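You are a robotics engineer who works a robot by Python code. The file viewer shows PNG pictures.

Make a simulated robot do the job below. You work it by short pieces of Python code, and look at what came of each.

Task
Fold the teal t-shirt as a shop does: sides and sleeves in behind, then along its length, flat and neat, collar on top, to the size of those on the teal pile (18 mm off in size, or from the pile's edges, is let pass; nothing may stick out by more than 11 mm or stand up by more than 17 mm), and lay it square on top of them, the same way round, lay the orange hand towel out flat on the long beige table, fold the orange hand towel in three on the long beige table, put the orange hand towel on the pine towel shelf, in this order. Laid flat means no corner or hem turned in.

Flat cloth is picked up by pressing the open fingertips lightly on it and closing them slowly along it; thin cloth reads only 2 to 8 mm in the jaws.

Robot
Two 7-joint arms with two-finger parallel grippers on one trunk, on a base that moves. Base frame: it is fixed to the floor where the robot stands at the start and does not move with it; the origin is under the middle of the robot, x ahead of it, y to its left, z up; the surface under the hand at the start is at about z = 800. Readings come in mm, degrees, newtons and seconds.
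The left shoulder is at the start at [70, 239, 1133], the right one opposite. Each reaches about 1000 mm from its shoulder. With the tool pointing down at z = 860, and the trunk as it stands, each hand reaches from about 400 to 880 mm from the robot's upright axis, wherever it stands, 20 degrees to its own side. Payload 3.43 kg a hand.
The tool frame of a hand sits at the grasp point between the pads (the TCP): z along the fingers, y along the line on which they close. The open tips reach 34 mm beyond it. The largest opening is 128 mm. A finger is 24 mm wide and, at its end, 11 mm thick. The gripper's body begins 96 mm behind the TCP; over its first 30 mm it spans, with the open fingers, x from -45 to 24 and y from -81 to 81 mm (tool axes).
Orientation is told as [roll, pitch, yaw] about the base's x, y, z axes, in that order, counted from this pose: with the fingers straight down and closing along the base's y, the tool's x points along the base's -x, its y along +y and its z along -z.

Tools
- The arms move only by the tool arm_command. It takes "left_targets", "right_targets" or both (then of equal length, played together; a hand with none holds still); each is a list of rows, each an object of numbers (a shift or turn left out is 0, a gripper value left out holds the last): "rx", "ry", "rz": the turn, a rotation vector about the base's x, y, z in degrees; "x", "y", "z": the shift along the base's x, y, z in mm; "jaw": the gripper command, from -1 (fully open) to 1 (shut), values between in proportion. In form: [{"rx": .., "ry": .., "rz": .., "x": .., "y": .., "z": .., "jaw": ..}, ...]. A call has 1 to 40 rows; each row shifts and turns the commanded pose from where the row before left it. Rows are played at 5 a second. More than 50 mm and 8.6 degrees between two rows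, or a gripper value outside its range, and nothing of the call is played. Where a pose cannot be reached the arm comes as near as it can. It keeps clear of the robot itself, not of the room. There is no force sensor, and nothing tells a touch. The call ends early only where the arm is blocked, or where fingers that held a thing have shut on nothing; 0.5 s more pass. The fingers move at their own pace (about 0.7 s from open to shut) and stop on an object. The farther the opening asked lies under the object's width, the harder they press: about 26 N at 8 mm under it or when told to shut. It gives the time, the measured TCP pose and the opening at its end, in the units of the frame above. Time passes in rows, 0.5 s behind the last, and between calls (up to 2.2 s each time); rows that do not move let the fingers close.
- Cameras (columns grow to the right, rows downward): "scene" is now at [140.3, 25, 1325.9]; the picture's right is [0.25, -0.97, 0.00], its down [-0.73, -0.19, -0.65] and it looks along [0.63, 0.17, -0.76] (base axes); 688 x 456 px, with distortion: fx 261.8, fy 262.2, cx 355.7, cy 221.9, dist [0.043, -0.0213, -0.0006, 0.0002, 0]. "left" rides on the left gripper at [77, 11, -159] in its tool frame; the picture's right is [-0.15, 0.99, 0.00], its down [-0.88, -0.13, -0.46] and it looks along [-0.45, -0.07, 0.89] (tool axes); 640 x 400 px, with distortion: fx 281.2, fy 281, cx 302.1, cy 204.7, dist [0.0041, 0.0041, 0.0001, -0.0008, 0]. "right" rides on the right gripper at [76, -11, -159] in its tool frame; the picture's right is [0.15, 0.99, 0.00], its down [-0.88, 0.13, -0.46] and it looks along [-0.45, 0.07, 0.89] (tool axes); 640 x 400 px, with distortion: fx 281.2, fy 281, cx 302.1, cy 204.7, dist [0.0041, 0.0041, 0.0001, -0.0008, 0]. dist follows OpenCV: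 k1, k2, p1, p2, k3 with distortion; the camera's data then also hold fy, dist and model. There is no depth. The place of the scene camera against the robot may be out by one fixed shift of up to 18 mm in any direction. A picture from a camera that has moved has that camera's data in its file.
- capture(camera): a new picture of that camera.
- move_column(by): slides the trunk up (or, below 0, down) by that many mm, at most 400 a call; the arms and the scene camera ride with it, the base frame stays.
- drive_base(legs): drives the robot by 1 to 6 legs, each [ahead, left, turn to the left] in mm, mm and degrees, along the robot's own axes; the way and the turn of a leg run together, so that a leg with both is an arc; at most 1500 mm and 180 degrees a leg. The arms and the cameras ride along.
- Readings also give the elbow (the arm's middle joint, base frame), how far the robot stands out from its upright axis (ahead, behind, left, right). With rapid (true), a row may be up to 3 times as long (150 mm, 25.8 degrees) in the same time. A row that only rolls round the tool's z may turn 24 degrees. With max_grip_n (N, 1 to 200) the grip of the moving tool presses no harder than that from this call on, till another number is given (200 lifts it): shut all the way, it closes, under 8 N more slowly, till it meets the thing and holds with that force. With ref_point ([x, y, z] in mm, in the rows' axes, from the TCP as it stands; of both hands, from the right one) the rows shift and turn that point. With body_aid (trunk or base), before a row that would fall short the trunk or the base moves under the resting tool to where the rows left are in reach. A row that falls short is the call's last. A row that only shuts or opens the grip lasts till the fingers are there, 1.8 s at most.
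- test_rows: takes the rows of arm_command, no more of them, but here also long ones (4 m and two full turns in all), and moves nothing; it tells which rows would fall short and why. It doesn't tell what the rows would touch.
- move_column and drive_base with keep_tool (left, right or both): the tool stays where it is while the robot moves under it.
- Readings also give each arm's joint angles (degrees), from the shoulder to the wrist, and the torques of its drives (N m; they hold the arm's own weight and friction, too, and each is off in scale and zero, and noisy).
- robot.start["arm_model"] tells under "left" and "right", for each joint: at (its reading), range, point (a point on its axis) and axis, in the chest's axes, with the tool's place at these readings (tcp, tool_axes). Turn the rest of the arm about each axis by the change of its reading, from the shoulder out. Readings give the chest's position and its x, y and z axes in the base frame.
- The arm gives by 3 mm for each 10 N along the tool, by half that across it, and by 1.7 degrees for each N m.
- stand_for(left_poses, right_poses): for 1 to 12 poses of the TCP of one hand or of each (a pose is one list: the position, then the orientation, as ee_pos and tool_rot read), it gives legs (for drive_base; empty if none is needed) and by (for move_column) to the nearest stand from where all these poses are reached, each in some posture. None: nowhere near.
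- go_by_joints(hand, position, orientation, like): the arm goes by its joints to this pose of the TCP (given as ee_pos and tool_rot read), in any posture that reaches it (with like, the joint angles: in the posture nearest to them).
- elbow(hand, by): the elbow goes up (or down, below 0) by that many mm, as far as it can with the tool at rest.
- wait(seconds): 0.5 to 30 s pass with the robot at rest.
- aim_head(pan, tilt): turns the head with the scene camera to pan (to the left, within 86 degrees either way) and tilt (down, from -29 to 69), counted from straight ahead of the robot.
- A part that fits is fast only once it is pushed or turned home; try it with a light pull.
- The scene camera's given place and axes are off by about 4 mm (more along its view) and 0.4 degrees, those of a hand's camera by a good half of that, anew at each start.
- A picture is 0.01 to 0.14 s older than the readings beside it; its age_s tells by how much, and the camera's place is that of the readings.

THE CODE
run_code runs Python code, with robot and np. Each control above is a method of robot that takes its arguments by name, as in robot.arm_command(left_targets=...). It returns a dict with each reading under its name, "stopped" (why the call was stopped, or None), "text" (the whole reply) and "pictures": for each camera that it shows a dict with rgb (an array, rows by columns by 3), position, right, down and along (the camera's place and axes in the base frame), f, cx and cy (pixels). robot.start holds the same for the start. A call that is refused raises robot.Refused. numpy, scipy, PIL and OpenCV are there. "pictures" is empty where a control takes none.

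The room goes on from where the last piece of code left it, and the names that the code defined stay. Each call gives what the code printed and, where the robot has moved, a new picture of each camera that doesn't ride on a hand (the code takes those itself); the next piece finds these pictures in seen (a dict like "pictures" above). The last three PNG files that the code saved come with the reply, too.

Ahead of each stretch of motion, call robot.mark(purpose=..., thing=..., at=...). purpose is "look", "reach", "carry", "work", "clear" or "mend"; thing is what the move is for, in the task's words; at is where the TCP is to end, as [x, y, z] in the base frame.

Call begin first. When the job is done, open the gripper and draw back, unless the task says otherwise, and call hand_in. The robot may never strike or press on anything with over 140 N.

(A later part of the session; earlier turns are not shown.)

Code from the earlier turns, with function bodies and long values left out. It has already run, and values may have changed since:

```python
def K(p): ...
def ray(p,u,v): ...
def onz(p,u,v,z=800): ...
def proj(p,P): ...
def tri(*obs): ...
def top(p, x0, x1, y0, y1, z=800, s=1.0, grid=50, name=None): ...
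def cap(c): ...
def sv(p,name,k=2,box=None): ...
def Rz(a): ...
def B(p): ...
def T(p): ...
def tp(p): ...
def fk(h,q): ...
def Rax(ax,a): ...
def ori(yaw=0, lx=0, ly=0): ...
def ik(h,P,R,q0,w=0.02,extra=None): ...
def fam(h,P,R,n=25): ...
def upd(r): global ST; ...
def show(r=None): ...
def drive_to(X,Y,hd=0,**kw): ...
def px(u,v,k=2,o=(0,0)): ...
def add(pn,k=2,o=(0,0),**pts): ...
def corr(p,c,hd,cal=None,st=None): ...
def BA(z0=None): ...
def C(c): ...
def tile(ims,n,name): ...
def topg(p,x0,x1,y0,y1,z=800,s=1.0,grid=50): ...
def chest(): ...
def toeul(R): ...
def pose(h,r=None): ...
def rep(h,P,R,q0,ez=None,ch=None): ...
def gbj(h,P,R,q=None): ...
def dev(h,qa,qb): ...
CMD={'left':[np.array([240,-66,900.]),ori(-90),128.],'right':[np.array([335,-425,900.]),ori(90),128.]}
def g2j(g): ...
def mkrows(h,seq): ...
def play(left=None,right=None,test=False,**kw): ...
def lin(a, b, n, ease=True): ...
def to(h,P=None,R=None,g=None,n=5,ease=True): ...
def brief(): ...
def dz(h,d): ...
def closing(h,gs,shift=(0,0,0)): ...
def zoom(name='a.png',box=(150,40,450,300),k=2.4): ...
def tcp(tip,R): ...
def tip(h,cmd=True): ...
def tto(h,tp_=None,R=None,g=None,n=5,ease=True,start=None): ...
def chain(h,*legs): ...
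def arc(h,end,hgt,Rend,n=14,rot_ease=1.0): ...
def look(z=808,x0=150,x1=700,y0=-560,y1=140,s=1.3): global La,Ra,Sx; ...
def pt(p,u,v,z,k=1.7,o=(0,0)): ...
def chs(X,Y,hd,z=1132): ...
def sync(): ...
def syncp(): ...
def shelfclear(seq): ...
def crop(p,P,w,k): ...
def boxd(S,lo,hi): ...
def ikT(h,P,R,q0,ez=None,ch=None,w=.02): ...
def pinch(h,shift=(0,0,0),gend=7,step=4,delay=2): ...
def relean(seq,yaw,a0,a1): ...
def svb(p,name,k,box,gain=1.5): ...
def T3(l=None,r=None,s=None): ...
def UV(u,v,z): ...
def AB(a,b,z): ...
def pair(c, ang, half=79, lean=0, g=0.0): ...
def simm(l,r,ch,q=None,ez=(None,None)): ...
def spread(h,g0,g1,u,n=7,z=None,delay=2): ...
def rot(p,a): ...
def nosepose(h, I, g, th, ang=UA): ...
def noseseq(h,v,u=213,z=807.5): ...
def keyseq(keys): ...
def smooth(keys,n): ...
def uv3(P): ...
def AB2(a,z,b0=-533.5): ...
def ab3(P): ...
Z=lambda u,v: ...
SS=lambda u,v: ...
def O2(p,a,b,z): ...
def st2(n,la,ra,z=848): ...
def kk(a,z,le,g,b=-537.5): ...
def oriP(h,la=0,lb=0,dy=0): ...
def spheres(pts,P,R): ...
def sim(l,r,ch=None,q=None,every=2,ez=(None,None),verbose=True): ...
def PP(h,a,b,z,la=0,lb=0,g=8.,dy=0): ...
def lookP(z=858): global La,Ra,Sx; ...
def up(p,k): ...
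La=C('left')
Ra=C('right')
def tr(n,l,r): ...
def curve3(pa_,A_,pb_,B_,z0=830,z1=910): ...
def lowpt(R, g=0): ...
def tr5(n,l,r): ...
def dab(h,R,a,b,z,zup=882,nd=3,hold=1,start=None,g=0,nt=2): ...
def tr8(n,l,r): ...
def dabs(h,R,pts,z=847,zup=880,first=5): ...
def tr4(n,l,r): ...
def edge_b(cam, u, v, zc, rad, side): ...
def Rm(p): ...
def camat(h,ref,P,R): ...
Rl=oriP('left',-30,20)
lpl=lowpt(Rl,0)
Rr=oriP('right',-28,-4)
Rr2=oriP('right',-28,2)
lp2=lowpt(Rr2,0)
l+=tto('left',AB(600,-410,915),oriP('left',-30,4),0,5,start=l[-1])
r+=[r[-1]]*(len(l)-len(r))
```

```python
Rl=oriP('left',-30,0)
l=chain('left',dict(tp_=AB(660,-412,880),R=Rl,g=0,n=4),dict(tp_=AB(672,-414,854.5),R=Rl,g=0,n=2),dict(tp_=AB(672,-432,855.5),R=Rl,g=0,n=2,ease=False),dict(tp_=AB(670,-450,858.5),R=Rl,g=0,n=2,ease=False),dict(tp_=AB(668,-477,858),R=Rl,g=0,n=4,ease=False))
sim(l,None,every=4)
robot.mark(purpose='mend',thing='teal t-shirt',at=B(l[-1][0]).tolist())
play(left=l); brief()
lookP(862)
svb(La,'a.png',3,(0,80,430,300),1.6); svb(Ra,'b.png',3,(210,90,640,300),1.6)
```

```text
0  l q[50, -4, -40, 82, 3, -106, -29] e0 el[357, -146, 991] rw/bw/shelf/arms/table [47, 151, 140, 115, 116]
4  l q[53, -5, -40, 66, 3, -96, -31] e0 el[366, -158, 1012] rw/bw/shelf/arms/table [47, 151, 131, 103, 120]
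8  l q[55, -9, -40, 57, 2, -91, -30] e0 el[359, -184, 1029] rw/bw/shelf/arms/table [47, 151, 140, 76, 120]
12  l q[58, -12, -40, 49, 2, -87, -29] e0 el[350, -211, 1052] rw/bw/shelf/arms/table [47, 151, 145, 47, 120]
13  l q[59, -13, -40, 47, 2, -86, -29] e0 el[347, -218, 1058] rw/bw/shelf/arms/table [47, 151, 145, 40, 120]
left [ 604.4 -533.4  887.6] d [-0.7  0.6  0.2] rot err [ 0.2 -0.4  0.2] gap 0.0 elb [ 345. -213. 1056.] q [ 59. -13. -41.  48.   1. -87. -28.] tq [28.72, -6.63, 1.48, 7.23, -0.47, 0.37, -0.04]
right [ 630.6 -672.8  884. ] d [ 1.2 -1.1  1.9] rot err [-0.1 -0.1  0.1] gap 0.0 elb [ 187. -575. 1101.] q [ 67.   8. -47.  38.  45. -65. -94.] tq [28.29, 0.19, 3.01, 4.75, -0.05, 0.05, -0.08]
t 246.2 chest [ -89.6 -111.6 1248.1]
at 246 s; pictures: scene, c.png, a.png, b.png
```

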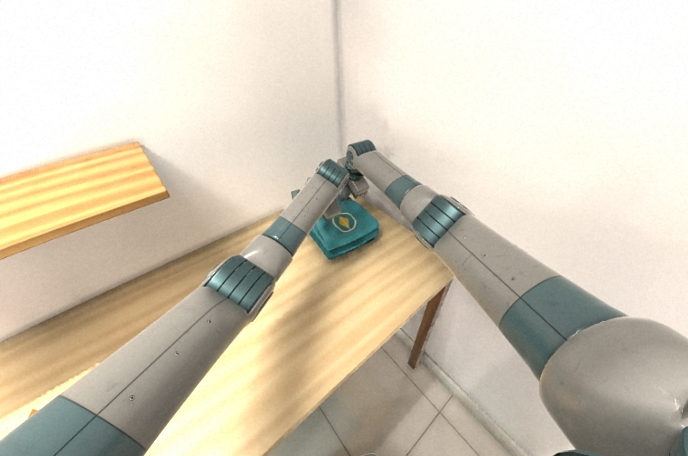

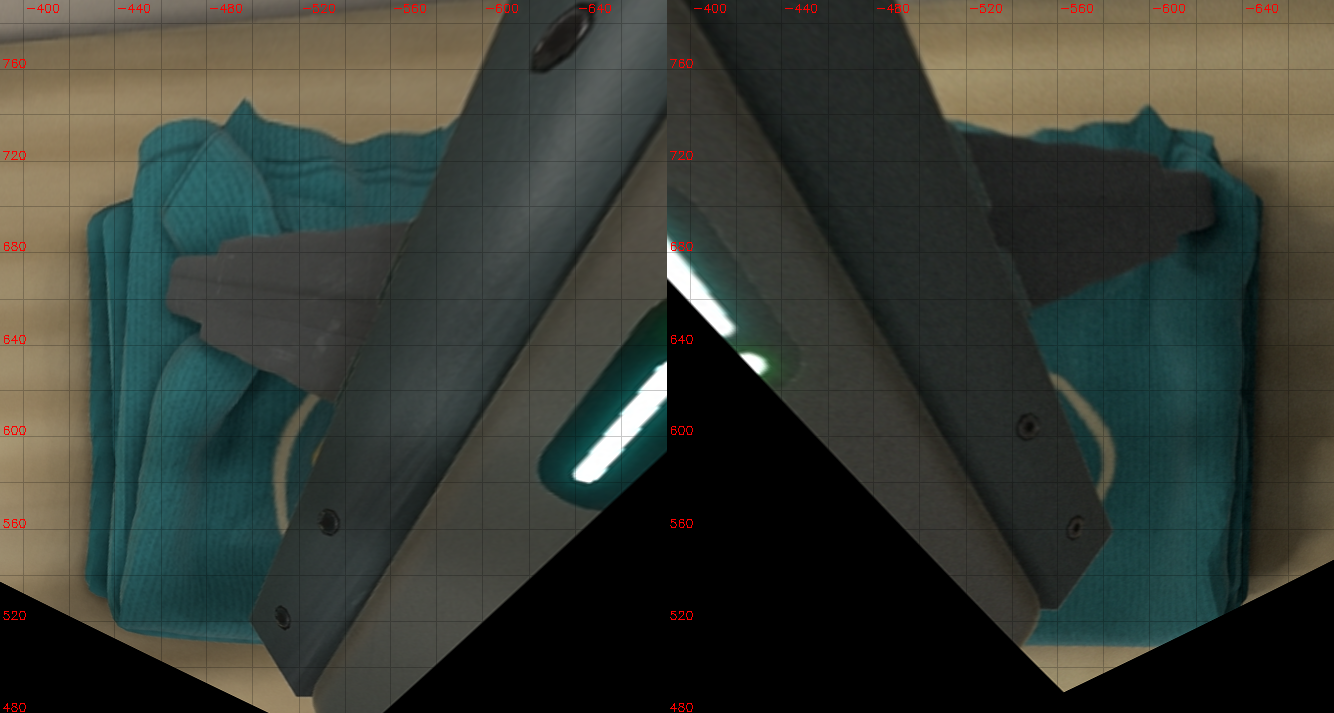

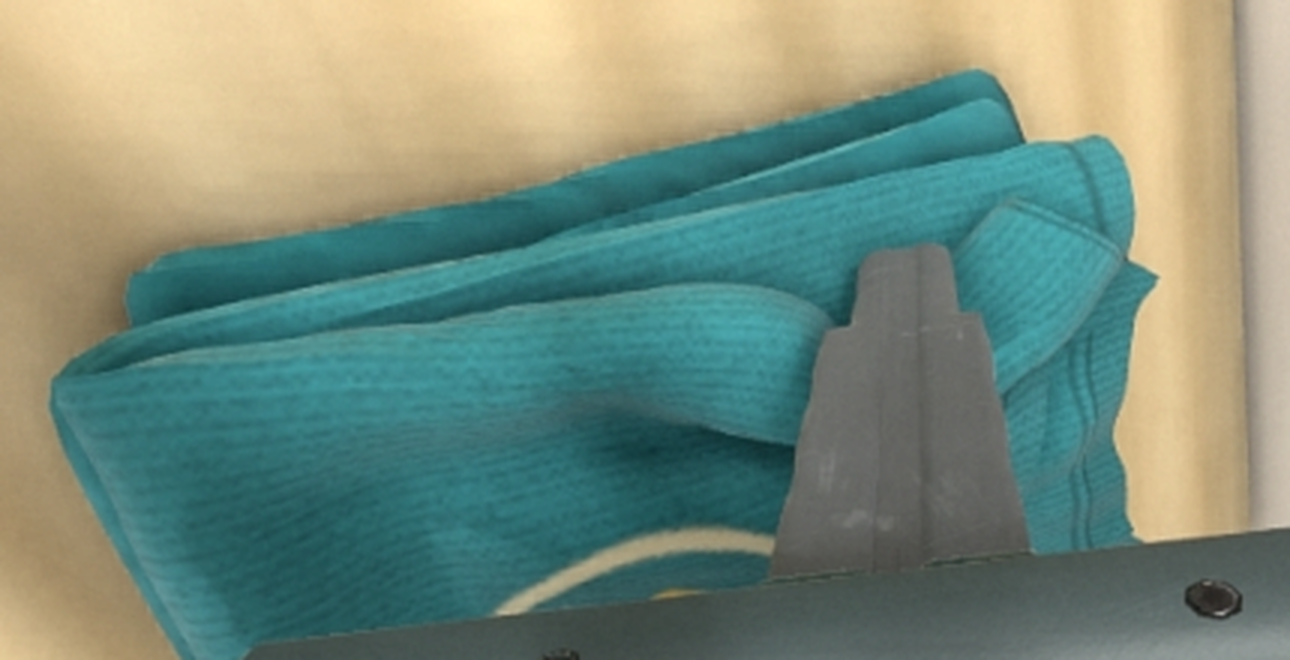

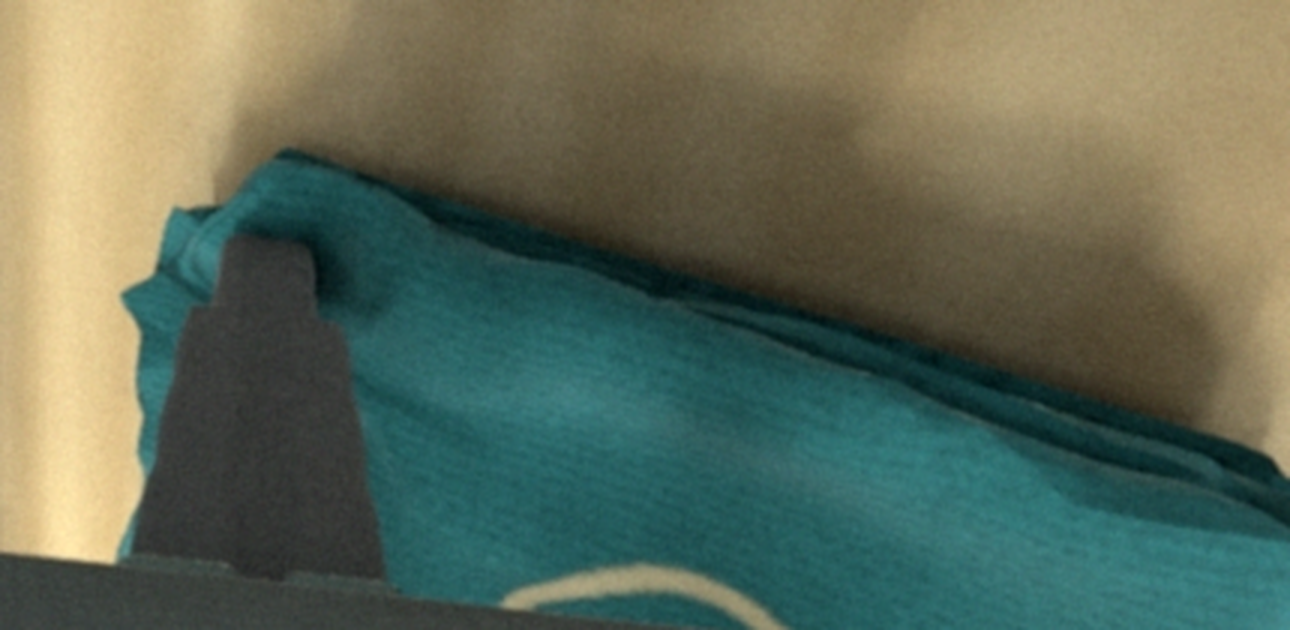

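```python
Rl0=oriP('left',-30,0)
Rr=oriP('right',-28,-10); lpr=lowpt(Rr,0); Rl=oriP('left',-28,26); lpl=lowpt(Rl,0); print(lpr,lpl)
l=chain('left',dict(tp_=AB(667,-485,857),R=Rl0,g=0,n=2),dict(tp_=AB(667,-445,860),R=Rl0,g=0,n=4),dict(tp_=AB(660,-440,905),R=oriP('left',-29,12),g=0,n=3))
r=tto('right',tip('right'),CMD['right'][1],0,6)
r+=tto('right',AB(700,-612,884),oriP('right',-28,1),0,2,start=r[-1]); r+=tto('right',AB(628-lpr[0],-556,890),Rr,0,3,start=r[-1]); r+=tto('right',AB(628-lpr[0],-556,847.5-lpr[2]),Rr,0,3,start=r[-1])
l+=tto('left',AB(668-lpl[0],-522,908),Rl,0,5,start=l[-1]); l+=tto('left',AB(668-lpl[0],-526,853-lpl[2]),Rl,0,3,start=l[-1])
l+=tto('left',AB(668-lpl[0],-484,851.5-lpl[2]),oriP('left',-28,16),0,6,ease=False,start=l[-1]); l+=tto('left',AB(668-lpl[0],-460,856),oriP('left',-28,6),0,4,ease=False,start=l[-1]); l+=tto('left',AB(668-lpl[0],-460,853),oriP('left',-28,4),0,2,start=l[-1])
l+=tto('left',AB(665,-455,890),oriP('left',-28,6),0,2,start=l[-1]); l+=tto('left',AB(550,-438,925),oriP('left',-31,8),0,4,start=l[-1])
r+=[r[-1]]*(len(l)-len(r)); print(len(l))
sim(l,r,every=2)
```

```text
[ -9.2 -11.4  -7.1] [ -8.5   9.6 -10. ]
35
0  l q[60, -14, -40, 45, 2, -86, -29] e0 el[345, -222, 1061] r q[67, 7, -47, 37, 45, -64, -94] e0 el[191, -575, 1100] rw/bw/shelf/arms/table [47, 151, 146, 36, 120]
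2  l q[59, -13, -40, 47, 2, -86, -29] e0 el[347, -218, 1056] r q[67, 7, -47, 37, 45, -64, -94] e0 el[191, -575, 1100] rw/bw/shelf/arms/table [47, 151, 146, 40, 120]
4  l q[56, -10, -40, 55, 2, -90, -30] e0 el[355, -194, 1036] r q[67, 7, -47, 37, 45, -64, -94] e0 el[191, -575, 1100] rw/bw/shelf/arms/table [47, 151, 144, 63, 120]
6  l q[54, -7, -39, 63, 4, -92, -31] e0 el[361, -174, 1021] r q[67, 8, -47, 39, 45, -67, -93] e0 el[188, -582, 1102] rw/bw/shelf/arms/table [46, 153, 136, 84, 137]
8  l q[52, -4, -35, 74, 8, -93, -32] e0 el[368, -147, 1004] r q[65, 12, -45, 50, 47, -72, -90] e0 el[166, -602, 1087] rw/bw/shelf/arms/table [52, 172, 116, 98, 129]
10  l q[52, -5, -34, 71, 9, -87, -32] e0 el[364, -157, 1008] r q[59, 17, -42, 66, 53, -78, -84] e0 el[125, -623, 1051] rw/bw/shelf/arms/table [71, 175, 119, 58, 133]
12  l q[53, -7, -32, 65, 12, -78, -32] e0 el[360, -170, 1016] r q[57, 16, -43, 64, 52, -75, -85] e0 el[123, -619, 1041] rw/bw/shelf/arms/table [71, 167, 124, 33, 133]
14  l q[53, -8, -31, 62, 12, -74, -33] e0 el[356, -174, 1015] r q[57, 16, -43, 64, 52, -74, -86] e0 el[122, -616, 1037] rw/bw/shelf/arms/table [71, 165, 131, 24, 123]
16  l q[52, -8, -32, 59, 11, -70, -33] e0 el[350, -174, 1007] r q[57, 16, -43, 64, 52, -74, -86] e0 el[122, -616, 1037] rw/bw/shelf/arms/table [71, 165, 146, 24, 123]
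18  l q[52, -8, -33, 60, 10, -73, -32] e0 el[352, -172, 1009] r q[57, 16, -43, 64, 52, -74, -86] e0 el[122, -616, 1037] rw/bw/shelf/arms/table [71, 165, 142, 30, 123]
20  l q[52, -8, -33, 60, 9, -77, -32] e0 el[355, -171, 1011] r q[57, 16, -43, 64, 52, -74, -86] e0 el[122, -616, 1037] rw/bw/shelf/arms/table [71, 165, 139, 36, 123]
22  l q[53, -7, -34, 61, 8, -80, -32] e0 el[357, -170, 1013] r q[57, 16, -43, 64, 52, -74, -86] e0 el[122, -616, 1037] rw/bw/shelf/arms/table [71, 165, 136, 43, 123]
24  l q[54, -8, -36, 59, 7, -83, -32] e0 el[359, -177, 1021] r q[57, 16, -43, 64, 52, -74, -86] e0 el[122, -616, 1037] rw/bw/shelf/arms/table [71, 165, 136, 44, 123]
26  l q[55, -9, -37, 56, 5, -86, -32] e0 el[359, -184, 1030] r q[57, 16, -43, 64, 52, -74, -86] e0 el[122, -616, 1037] rw/bw/shelf/arms/table [71, 165, 136, 45, 123]
28  l q[56, -10, -38, 53, 4, -86, -31] e0 el[358, -192, 1037] r q[57, 16, -43, 64, 52, -74, -86] e0 el[122, -616, 1037] rw/bw/shelf/arms/table [71, 166, 137, 41, 122]
30  l q[55, -8, -37, 63, 6, -92, -32] e0 el[363, -180, 1030] r q[57, 16, -43, 64, 52, -74, -86] e0 el[122, -616, 1037] rw/bw/shelf/arms/table [71, 176, 127, 49, 123]
32  l q[50, -7, -39, 79, 3, -102, -29] e0 el[347, -164, 996] r q[57, 16, -43, 64, 52, -74, -86] e0 el[122, -616, 1037] rw/bw/shelf/arms/table [71, 215, 153, 69, 121]
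34  l q[46, -7, -41, 91, 1, -110, -26] e0 el[329, -156, 972] r q[57, 16, -43, 64, 52, -74, -86] e0 el[122, -616, 1037] rw/bw/shelf/arms/table [71, 215, 181, 85, 97]
at 246 s; pictures: none, as the robot has not moved
```

```python
robot.mark(purpose='work',thing='teal t-shirt',at=B(l[28][0]).tolist())
play(left=l,right=r); brief()
lookP(858)
svb(La,'a.png',4,(170,80,460,300),1.6); svb(Ra,'b.png',3,(130,50,560,300),1.6)
```

```text
left [ 491.1 -478.7  954.7] d [0.  1.2 0.9] rot err [-0.  -0.3  0.4] gap 0.0 elb [ 326. -155.  972.] q [  46.   -7.  -42.   92.   -0. -110.  -26.] tq [23.66, -7.21, 2.33, 6.5, -0.43, 0.26, -0.06]
right [ 568.  -615.9  885.2] d [ 0.2 -0.2  1.1] rot err [ 0.1 -0.   0.1] gap 0.0 elb [ 118. -613. 1038.] q [ 56.  16. -42.  64.  52. -75. -86.] tq [27.01, 1.33, 4.77, 5.47, 0.0, 0.11, -0.02]
t 253.8 chest [ -90.  -111.5 1248.1]
at 254 s; pictures: scene, c.png, a.png, b.png
```

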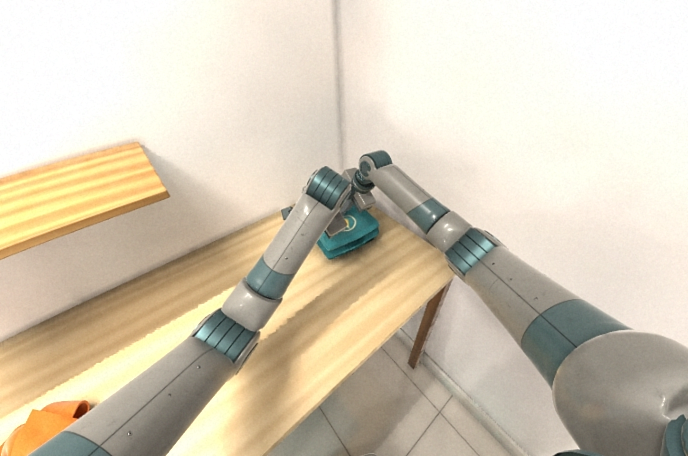

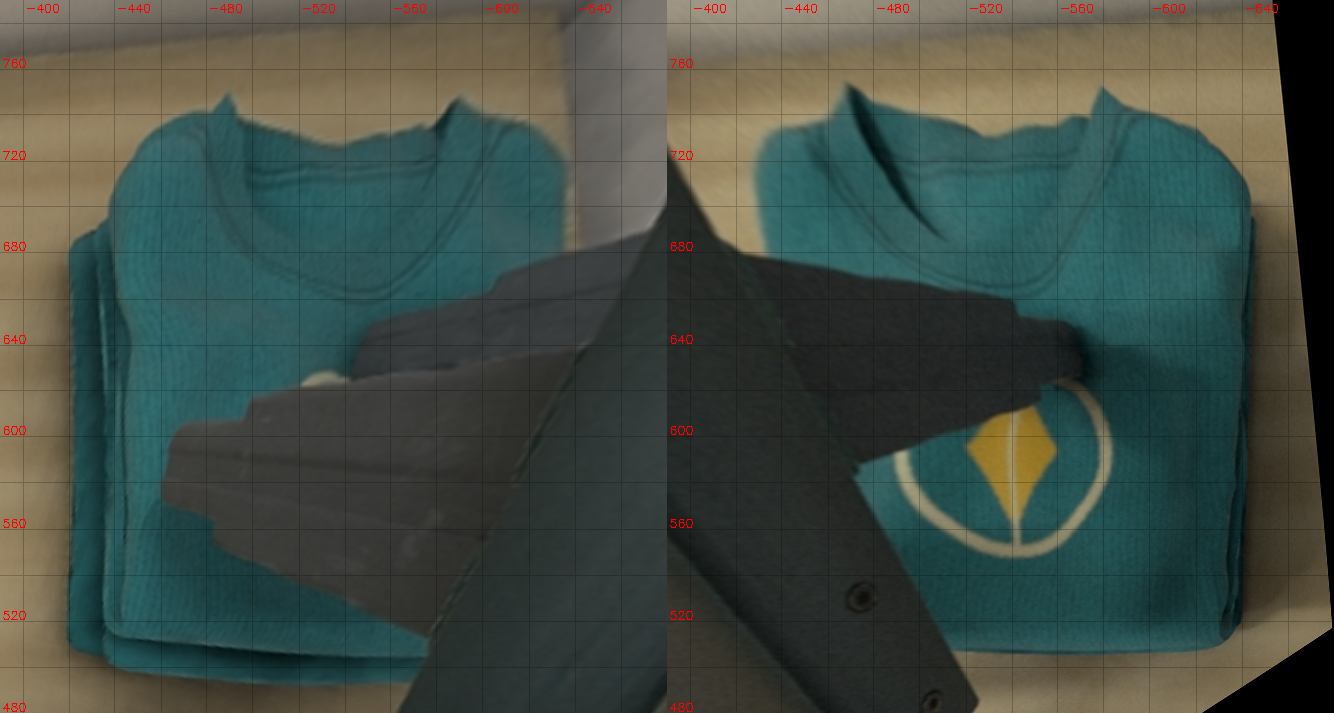

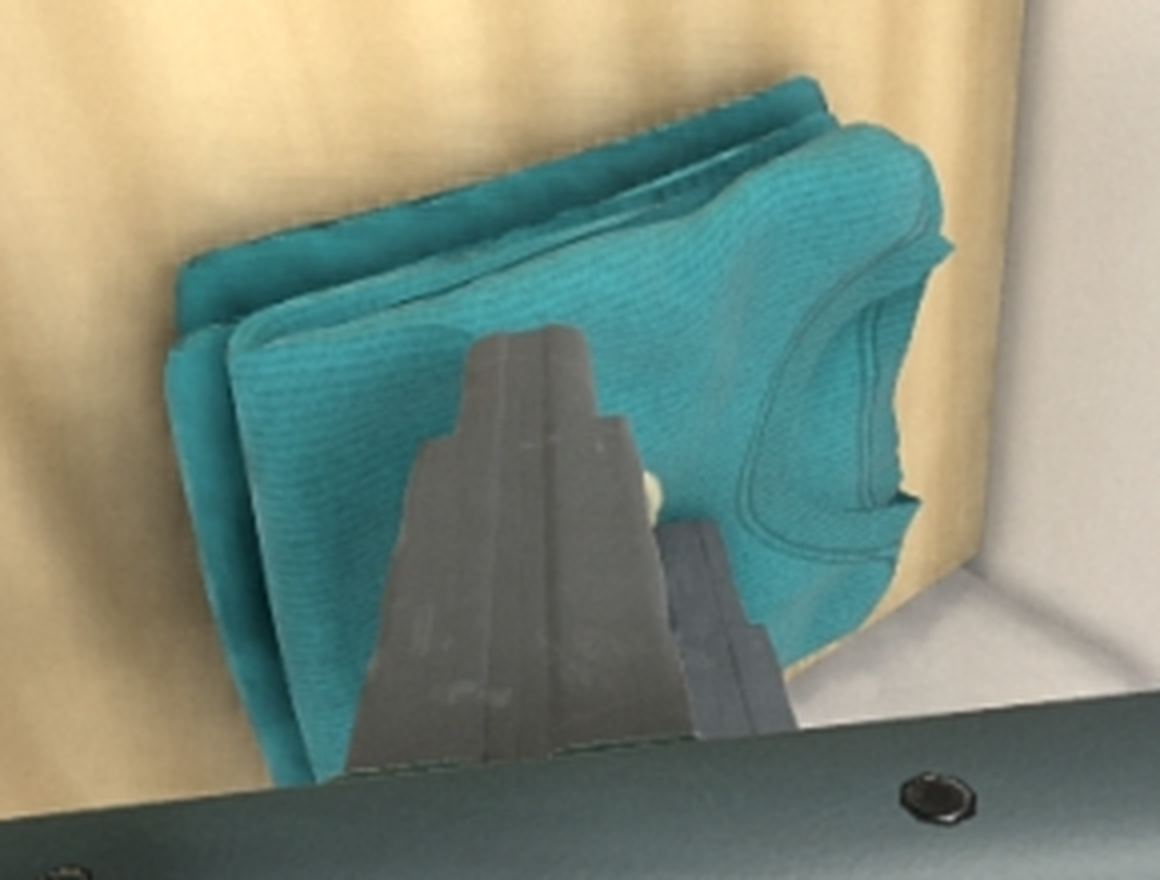

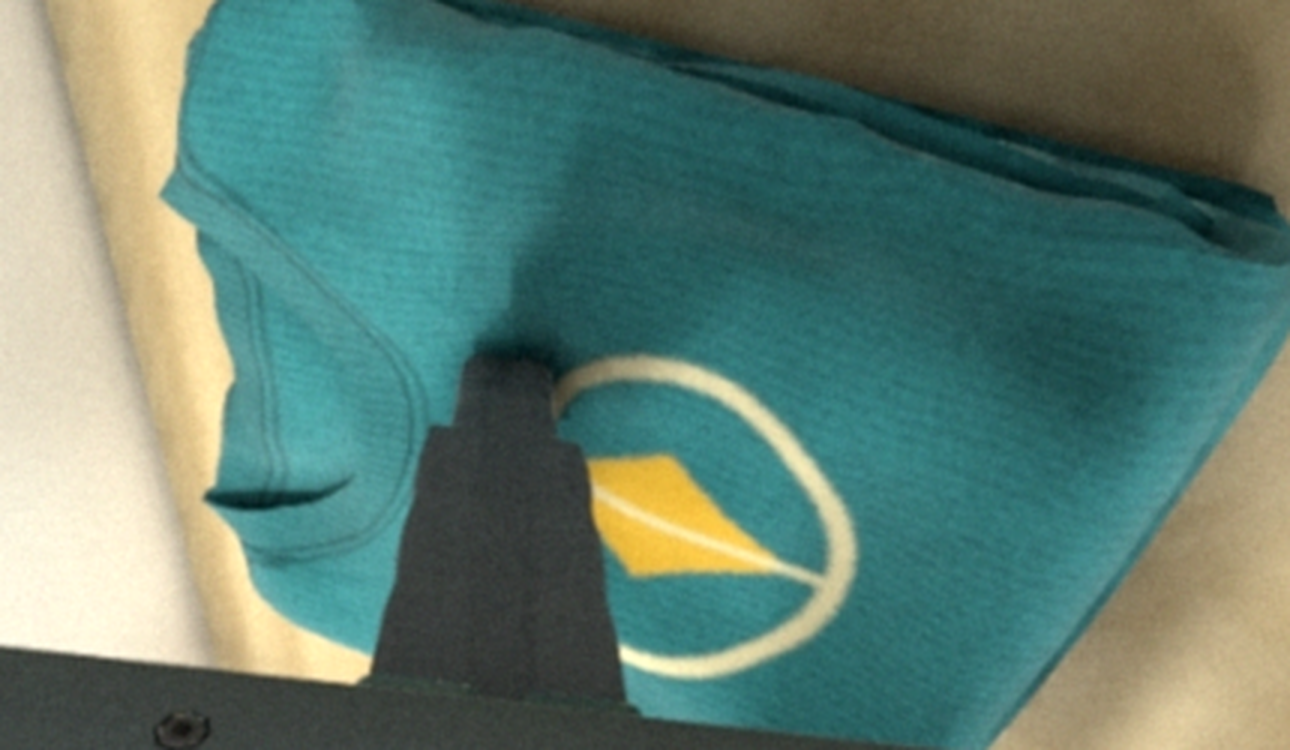

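```python
r=tto('right',AB(632,-562,890),oriP('right',-28,-8),0,2); r+=tto('right',AB(545,-622,932),oriP('right',-26,4),0,5,start=r[-1])
robot.mark(purpose='clear',thing='teal t-shirt',at=B(r[-1][0]).tolist())
play(right=r); brief()
lookP(860)
svb(La,'a.png',4,(190,80,480,300),1.6); svb(Ra,'b.png',4,(150,90,420,300),1.6)
```

```text
left [ 490.7 -479.6  954.4] d [-0.4  0.3  0.6] rot err [ 0.1 -0.2  0.4] gap 0.0 elb [ 326. -155.  972.] q [  46.   -7.  -42.   91.   -0. -110.  -26.] tq [23.09, -6.85, 2.59, 6.93, -0.53, 0.28, -0.06]
right [ 471.4 -666.1  963. ] d [-0.3 -0.9  0.5] rot err [ 0.1  0.  -0.1] gap 0.0 elb [  53. -680. 1059.] q [ 57.  29. -45.  89.  47. -90. -74.] tq [24.96, 4.4, 7.31, 3.99, -0.19, 0.35, -0.07]
t 256.2 chest [ -90.2 -111.9 1247.4]
at 256 s; pictures: scene, c.png, a.png, b.png
```

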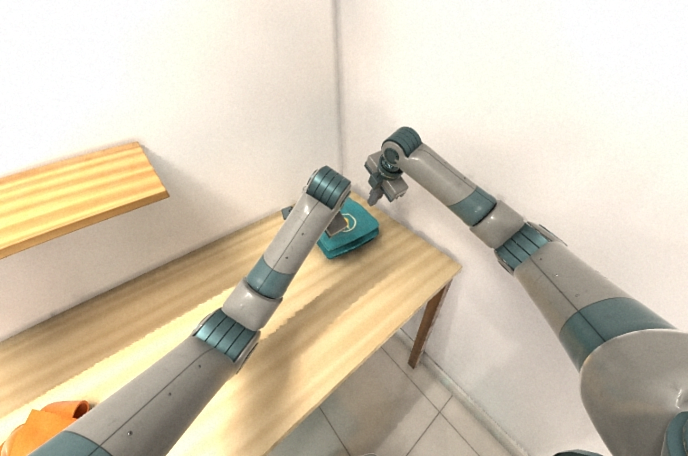

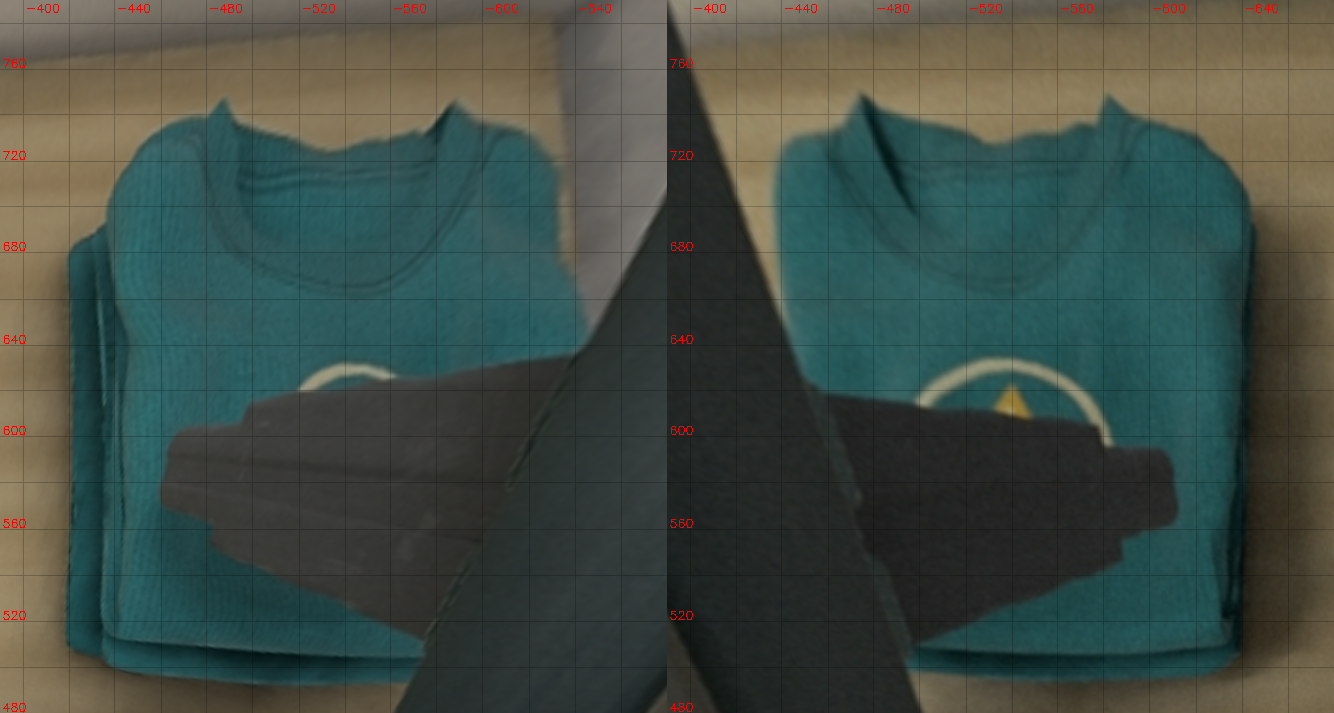

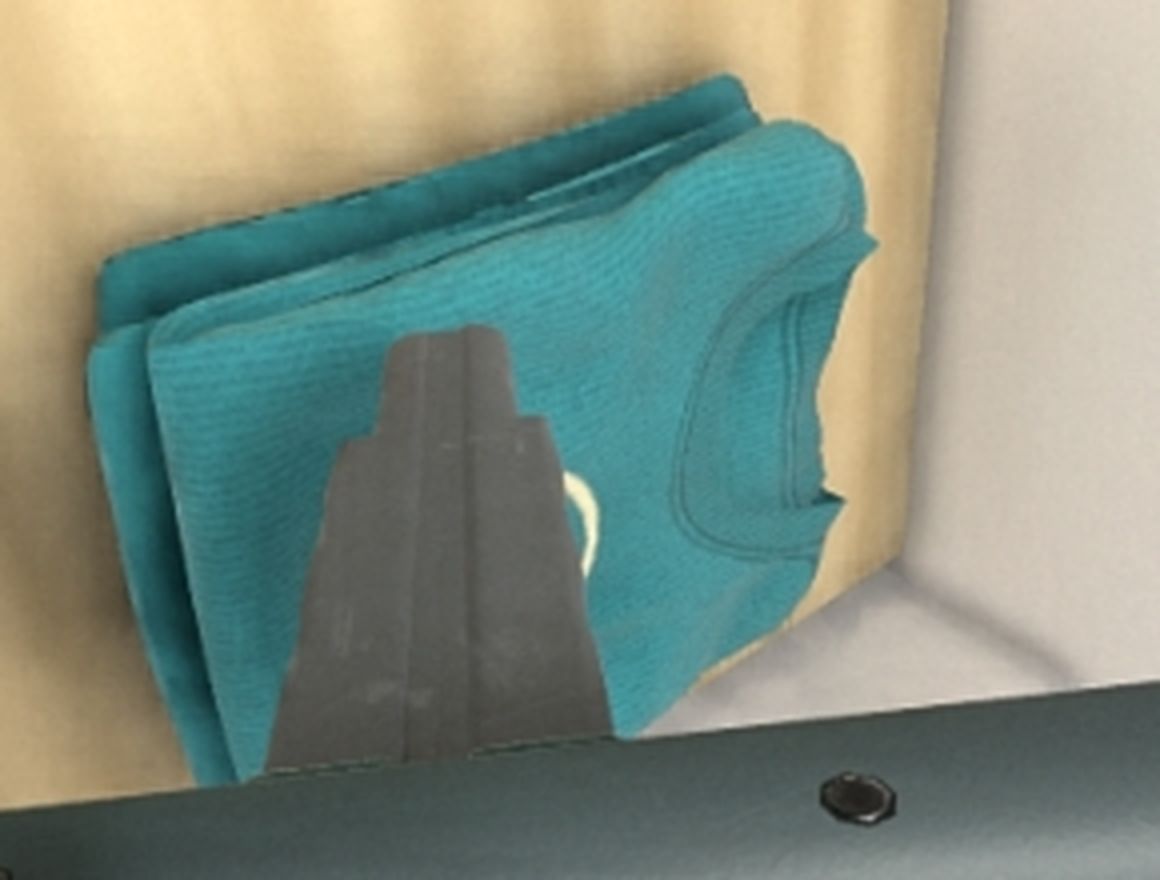

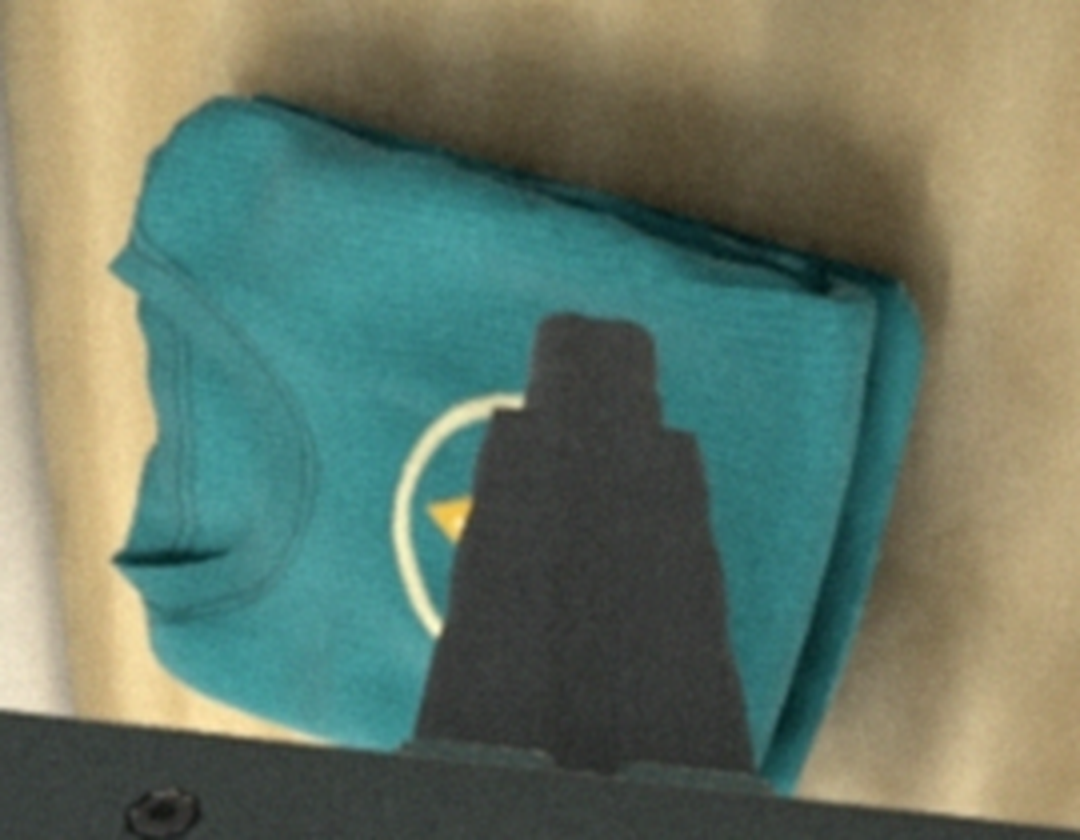

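```python
oa=(190,80); ob=(150,90)
tr4('rtip',(847,499),(107,267)); tr4('ltip',(880,243),(108,559))
A_=[px(u,v,4,oa) for u,v in [(850,205),(835,232),(790,256),(745,295),(710,350),(690,410),(678,470),(679,510),(700,540),(750,555),(812,552)]]
B_=[px(u,v,4,ob) for u,v in [(135,228),(160,255),(200,292),(250,350),(295,415),(313,470),(305,525),(270,578),(220,607),(170,618),(148,605)]]
curve3(La,A_,Ra,B_)
print('circle')
A_=[px(u,v,4,oa) for u,v in [(568,478),(583,492),(592,520),(590,555),(584,575)]]
B_=[px(u,v,4,ob) for u,v in [(520,401),(470,408),(430,436),(408,475),(400,530),(410,585),(435,630)]]
curve3(La,A_,Ra,B_)
print('right edge')
A_=[px(u,v,4,oa) for u,v in [(805,590),(785,618),(750,640),(700,678),(670,708),(640,733)]]
B_=[px(u,v,4,ob) for u,v in [(150,160),(180,122),(215,98),(250,100),(300,116),(360,140),(440,160),(520,186),(580,206),(640,232)]]
curve3(La,A_,Ra,B_)
print('left edge')
A_=[px(u,v,4,oa) for u,v in [(850,190),(845,160),(820,131),(790,119),(750,128),(700,152),(660,180),(620,208),(560,227),(500,247)]]
B_=[px(u,v,4,ob) for u,v in [(148,625),(155,655),(180,681),(220,702),(270,724),(330,743)]]
curve3(Ra,B_,La,A_)
print('top L',[edge_b(La,*px(u,v,4,oa),858,5,+1).tolist() for u,v in [(170,315),(260,283),(400,238),(560,227),(620,208),(660,180),(700,152),(750,128),(785,119)]])
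print('top R',[edge_b(Ra,*px(u,v,4,ob),854,4,-1).tolist() for u,v in [(215,98),(250,100),(300,116),(360,140),(440,160),(520,186),(640,215),(760,250),(850,281)]])
```

```text
rtip [ 743.9 -583.5  863.4] [[0.7, 0.0], [0.8, -0.0]]
ltip [ 739.9 -482.2  868. ] [[1.1, -0.0], [1.0, -0.1]]
(402.1, 130.9) [([726.0, -467.0, 864.0], np.float64(0.2))]
(398.4, 137.6) [([715.0, -471.0, 870.0], np.float64(0.1))]
(387.1, 143.6) [([702.0, -476.0, 866.0], np.float64(0.1))]
(375.9, 153.4) [([689.0, -485.0, 861.0], np.float64(0.0))]
(367.1, 167.1) [([676.0, -500.0, 860.0], np.float64(0.0))]
(362.1, 182.1) [([694.0, -539.0, 833.0], np.float64(0.0)), ([667.0, -516.0, 862.0], np.float64(0.1))]
(359.1, 197.1) [([665.0, -538.0, 860.0], np.float64(0.2))]
(359.4, 207.1) [([656.0, -544.0, 870.0], np.float64(0.7))]
(364.6, 214.6) [([665.0, -560.0, 870.0], np.float64(0.2)), ([643.0, -536.0, 894.0], np.float64(0.0))]
(377.1, 218.4) [([689.0, -578.0, 870.0], np.float64(0.1))]
(392.6, 217.6) [([722.0, -595.0, 867.0], np.float64(0.0))]
circle
(331.6, 199.1) [([614.0, -514.0, 870.0], np.float64(0.0))]
(335.4, 202.6) [([639.0, -544.0, 844.0], np.float64(0.0)), ([619.0, -520.0, 872.0], np.float64(0.0))]
(337.6, 209.6) [([633.0, -546.0, 856.0], np.float64(0.1)), ([620.0, -529.0, 874.0], np.float64(0.0))]
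(337.1, 218.4) [([628.0, -553.0, 861.0], np.float64(0.0)), ([610.0, -529.0, 886.0], np.float64(0.1))]
(335.6, 223.4) [([625.0, -560.0, 861.0], np.float64(0.1)), ([603.0, -530.0, 892.0], np.float64(0.1))]
right edge
(390.9, 227.1) [([729.0, -622.0, 860.0], np.float64(0.1))]
(385.9, 234.1) [([721.0, -632.0, 858.0], np.float64(0.2))]
(377.1, 239.6) [([709.0, -641.0, 852.0], np.float64(0.3))]
(364.6, 249.1) [([681.0, -642.0, 856.0], np.float64(0.0))]
(357.1, 256.6) [([661.0, -641.0, 861.0], np.float64(0.0))]
(349.6, 262.9) [([645.0, -641.0, 864.0], np.float64(0.0))]
left edge
(186.6, 245.9) [([724.0, -462.0, 868.0], np.float64(1.1))]
(188.4, 253.4) [([714.0, -457.0, 874.0], np.float64(0.1))]
(194.6, 259.9) [([711.0, -443.0, 866.0], np.float64(0.2))]
(204.6, 265.1) [([698.0, -436.0, 860.0], np.float64(0.2))]
(217.1, 270.6) [([676.0, -437.0, 860.0], np.float64(0.1))]
(232.1, 275.4) [([649.0, -443.0, 862.0], np.float64(0.3))]
top L [[520.2, -436.3, 23.6], [541.8, -435.7, 23.4], [578.3, -435.9, 23.5], [624.8, -446.8, 25.7], [644.5, -447.3, 25.8], [658.2, -443.3, 25.0], [672.3, -439.3, 24.2], [690.4, -437.2, 23.8], [703.7, -438.0, 23.9]]
top R [[711.9, -640.6, 10.6], [699.0, -642.4, 10.2], [681.1, -641.4, 10.4], [660.2, -638.9, 10.9], [633.9, -638.9, 10.9], [608.8, -637.3, 11.3], [574.0, -637.6, 11.2], [541.4, -636.4, 11.5], [518.3, -634.5, 11.8]]
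at 256 s; pictures: none, as the robot has not moved
```

```python
Rl=oriP('left',-30,4); lpl=lowpt(Rl,0); Rr=oriP('right',-28,0); lpr=lowpt(Rr,0)
def at(h,R,a,b,z,n,s,ease=True):
    lp=lowpt(R,0); return tto(h,AB(a-lp[0],b,z-lp[2]),R,0,n,ease=ease,start=s)
l=at('left',Rl,704,-455,886,5,None); l+=at('left',Rl,704,-459,848,3,l[-1]); l+=at('left',Rl,704,-463,846.5,1,l[-1])
r=at('right',Rr,690,-572,886,7,None); r+=at('right',Rr,688,-572,847,2,r[-1]); r+=[r[-1]]; r+=at('right',Rr,688,-572,880,2,r[-1])
r+=at('right',Rr,655,-570,880,1,r[-1]); r+=at('right',Rr,655,-570,847,2,r[-1]); r+=[r[-1]]; r+=at('right',Rr,655,-575,880,2,r[-1])
r+=at('right',Rr,640,-621,880,2,r[-1]); r+=at('right',Rr,640,-618,847,2,r[-1])
l+=[l[-1]]*(len(r)-4-len(l))
Rl2=oriP('left',-30,10)
l+=at('left',Rl,700,-463,882,2,l[-1]); l+=at('left',Rl2,612,-510,884,3,l[-1]); l+=at('left',Rl2,612,-510,847,2,l[-1]); l+=[l[-1]]; l+=at('left',Rl2,612,-508,882,2,l[-1])
r+=[r[-1]]*(len(l)-2-len(r)); r+=at('right',Rr,636,-618,882,2,r[-1])
l+=tto('left',AB(520,-440,930),oriP('left',-33,8),0,5,start=l[-1]); r+=tto('right',AB(545,-622,932),oriP('right',-26,4),0,5,start=r[-1])
print(len(l),len(r)); sim(l,r,every=3)
```

```text
33 33
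0  l q[48, -7, -40, 87, 1, -107, -27] e0 el[336, -159, 980] r q[58, 27, -46, 86, 46, -88, -75] e0 el[67, -676, 1057] rw/bw/shelf/arms/table [57, 273, 170, 94, 105]
3  l q[58, -8, -37, 58, 5, -90, -32] e0 el[370, -186, 1046] r q[62, 18, -47, 68, 45, -80, -80] e0 el[129, -632, 1070] rw/bw/shelf/arms/table [72, 157, 116, 59, 162]
6  l q[60, -10, -37, 46, 5, -81, -33] e0 el[369, -199, 1061] r q[67, 8, -48, 48, 45, -71, -87] e0 el[184, -584, 1097] rw/bw/shelf/arms/table [82, 134, 117, 36, 131]
9  l q[60, -11, -37, 43, 4, -79, -33] e0 el[365, -205, 1063] r q[65, 8, -48, 45, 44, -67, -88] e0 el[182, -576, 1081] rw/bw/shelf/arms/table [82, 135, 123, 27, 118]
12  l q[60, -11, -37, 43, 4, -79, -33] e0 el[365, -205, 1063] r q[62, 14, -48, 61, 44, -75, -82] e0 el[151, -608, 1068] rw/bw/shelf/arms/table [87, 135, 123, 39, 118]
15  l q[60, -11, -37, 43, 4, -79, -33] e0 el[365, -205, 1063] r q[60, 13, -48, 58, 43, -72, -83] e0 el[148, -601, 1055] rw/bw/shelf/arms/table [87, 135, 123, 27, 118]
18  l q[61, -10, -37, 46, 5, -82, -33] e0 el[368, -203, 1066] r q[62, 16, -47, 60, 46, -75, -85] e0 el[141, -620, 1070] rw/bw/shelf/arms/table [60, 137, 118, 58, 136]
21  l q[56, -12, -38, 60, 3, -89, -29] e0 el[346, -201, 1033] r q[60, 17, -47, 58, 46, -71, -87] e0 el[131, -623, 1058] rw/bw/shelf/arms/table [40, 203, 153, 53, 121]
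24  l q[52, -12, -39, 61, 1, -86, -26] e0 el[327, -199, 1009] r q[60, 17, -47, 58, 46, -71, -87] e0 el[131, -623, 1058] rw/bw/shelf/arms/table [40, 206, 184, 43, 119]
27  l q[53, -12, -39, 64, 2, -90, -27] e0 el[334, -201, 1020] r q[62, 18, -46, 62, 47, -75, -86] e0 el[129, -632, 1069] rw/bw/shelf/arms/table [41, 210, 171, 44, 142]
30  l q[47, -9, -42, 85, -1, -105, -25] e0 el[322, -171, 978] r q[59, 25, -46, 80, 46, -85, -78] e0 el[81, -666, 1058] rw/bw/shelf/arms/table [52, 269, 192, 80, 103]
32  l q[44, -8, -44, 95, -3, -112, -24] e0 el[315, -159, 962] r q[57, 29, -45, 89, 47, -89, -74] e0 el[56, -683, 1057] rw/bw/shelf/arms/table [50, 304, 205, 101, 87]
at 256 s; pictures: none, as the robot has not moved
```

```python
robot.mark(purpose='work',thing='teal t-shirt',at=B(l[24][0]).tolist())
play(left=l,right=r); brief()
lookP(860)
svb(La,'a.png',4,(190,80,480,300),1.6); svb(Ra,'b.png',4,(150,90,420,300),1.6)
```

```text
left [ 459.5 -478.8  958.7] d [-0.5  0.4  0.5] rot err [ 0.  -0.3  0.2] gap 0.0 elb [ 315. -156.  963.] q [  44.   -8.  -45.   96.   -3. -113.  -24.] tq [23.28, -7.62, 2.7, 6.33, -0.49, 0.34, -0.05]
right [ 471.  -667.1  962.7] d [-0.8 -1.8  0.2] rot err [-0.  -0.1  0.1] gap 0.0 elb [  52. -679. 1058.] q [ 57.  29. -45.  89.  47. -90. -75.] tq [26.0, 3.37, 7.12, 4.09, -0.21, 0.17, -0.05]
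t 263.9 chest [ -90.3 -111.9 1247.6]
at 264 s; pictures: scene, c.png, a.png, b.png
```

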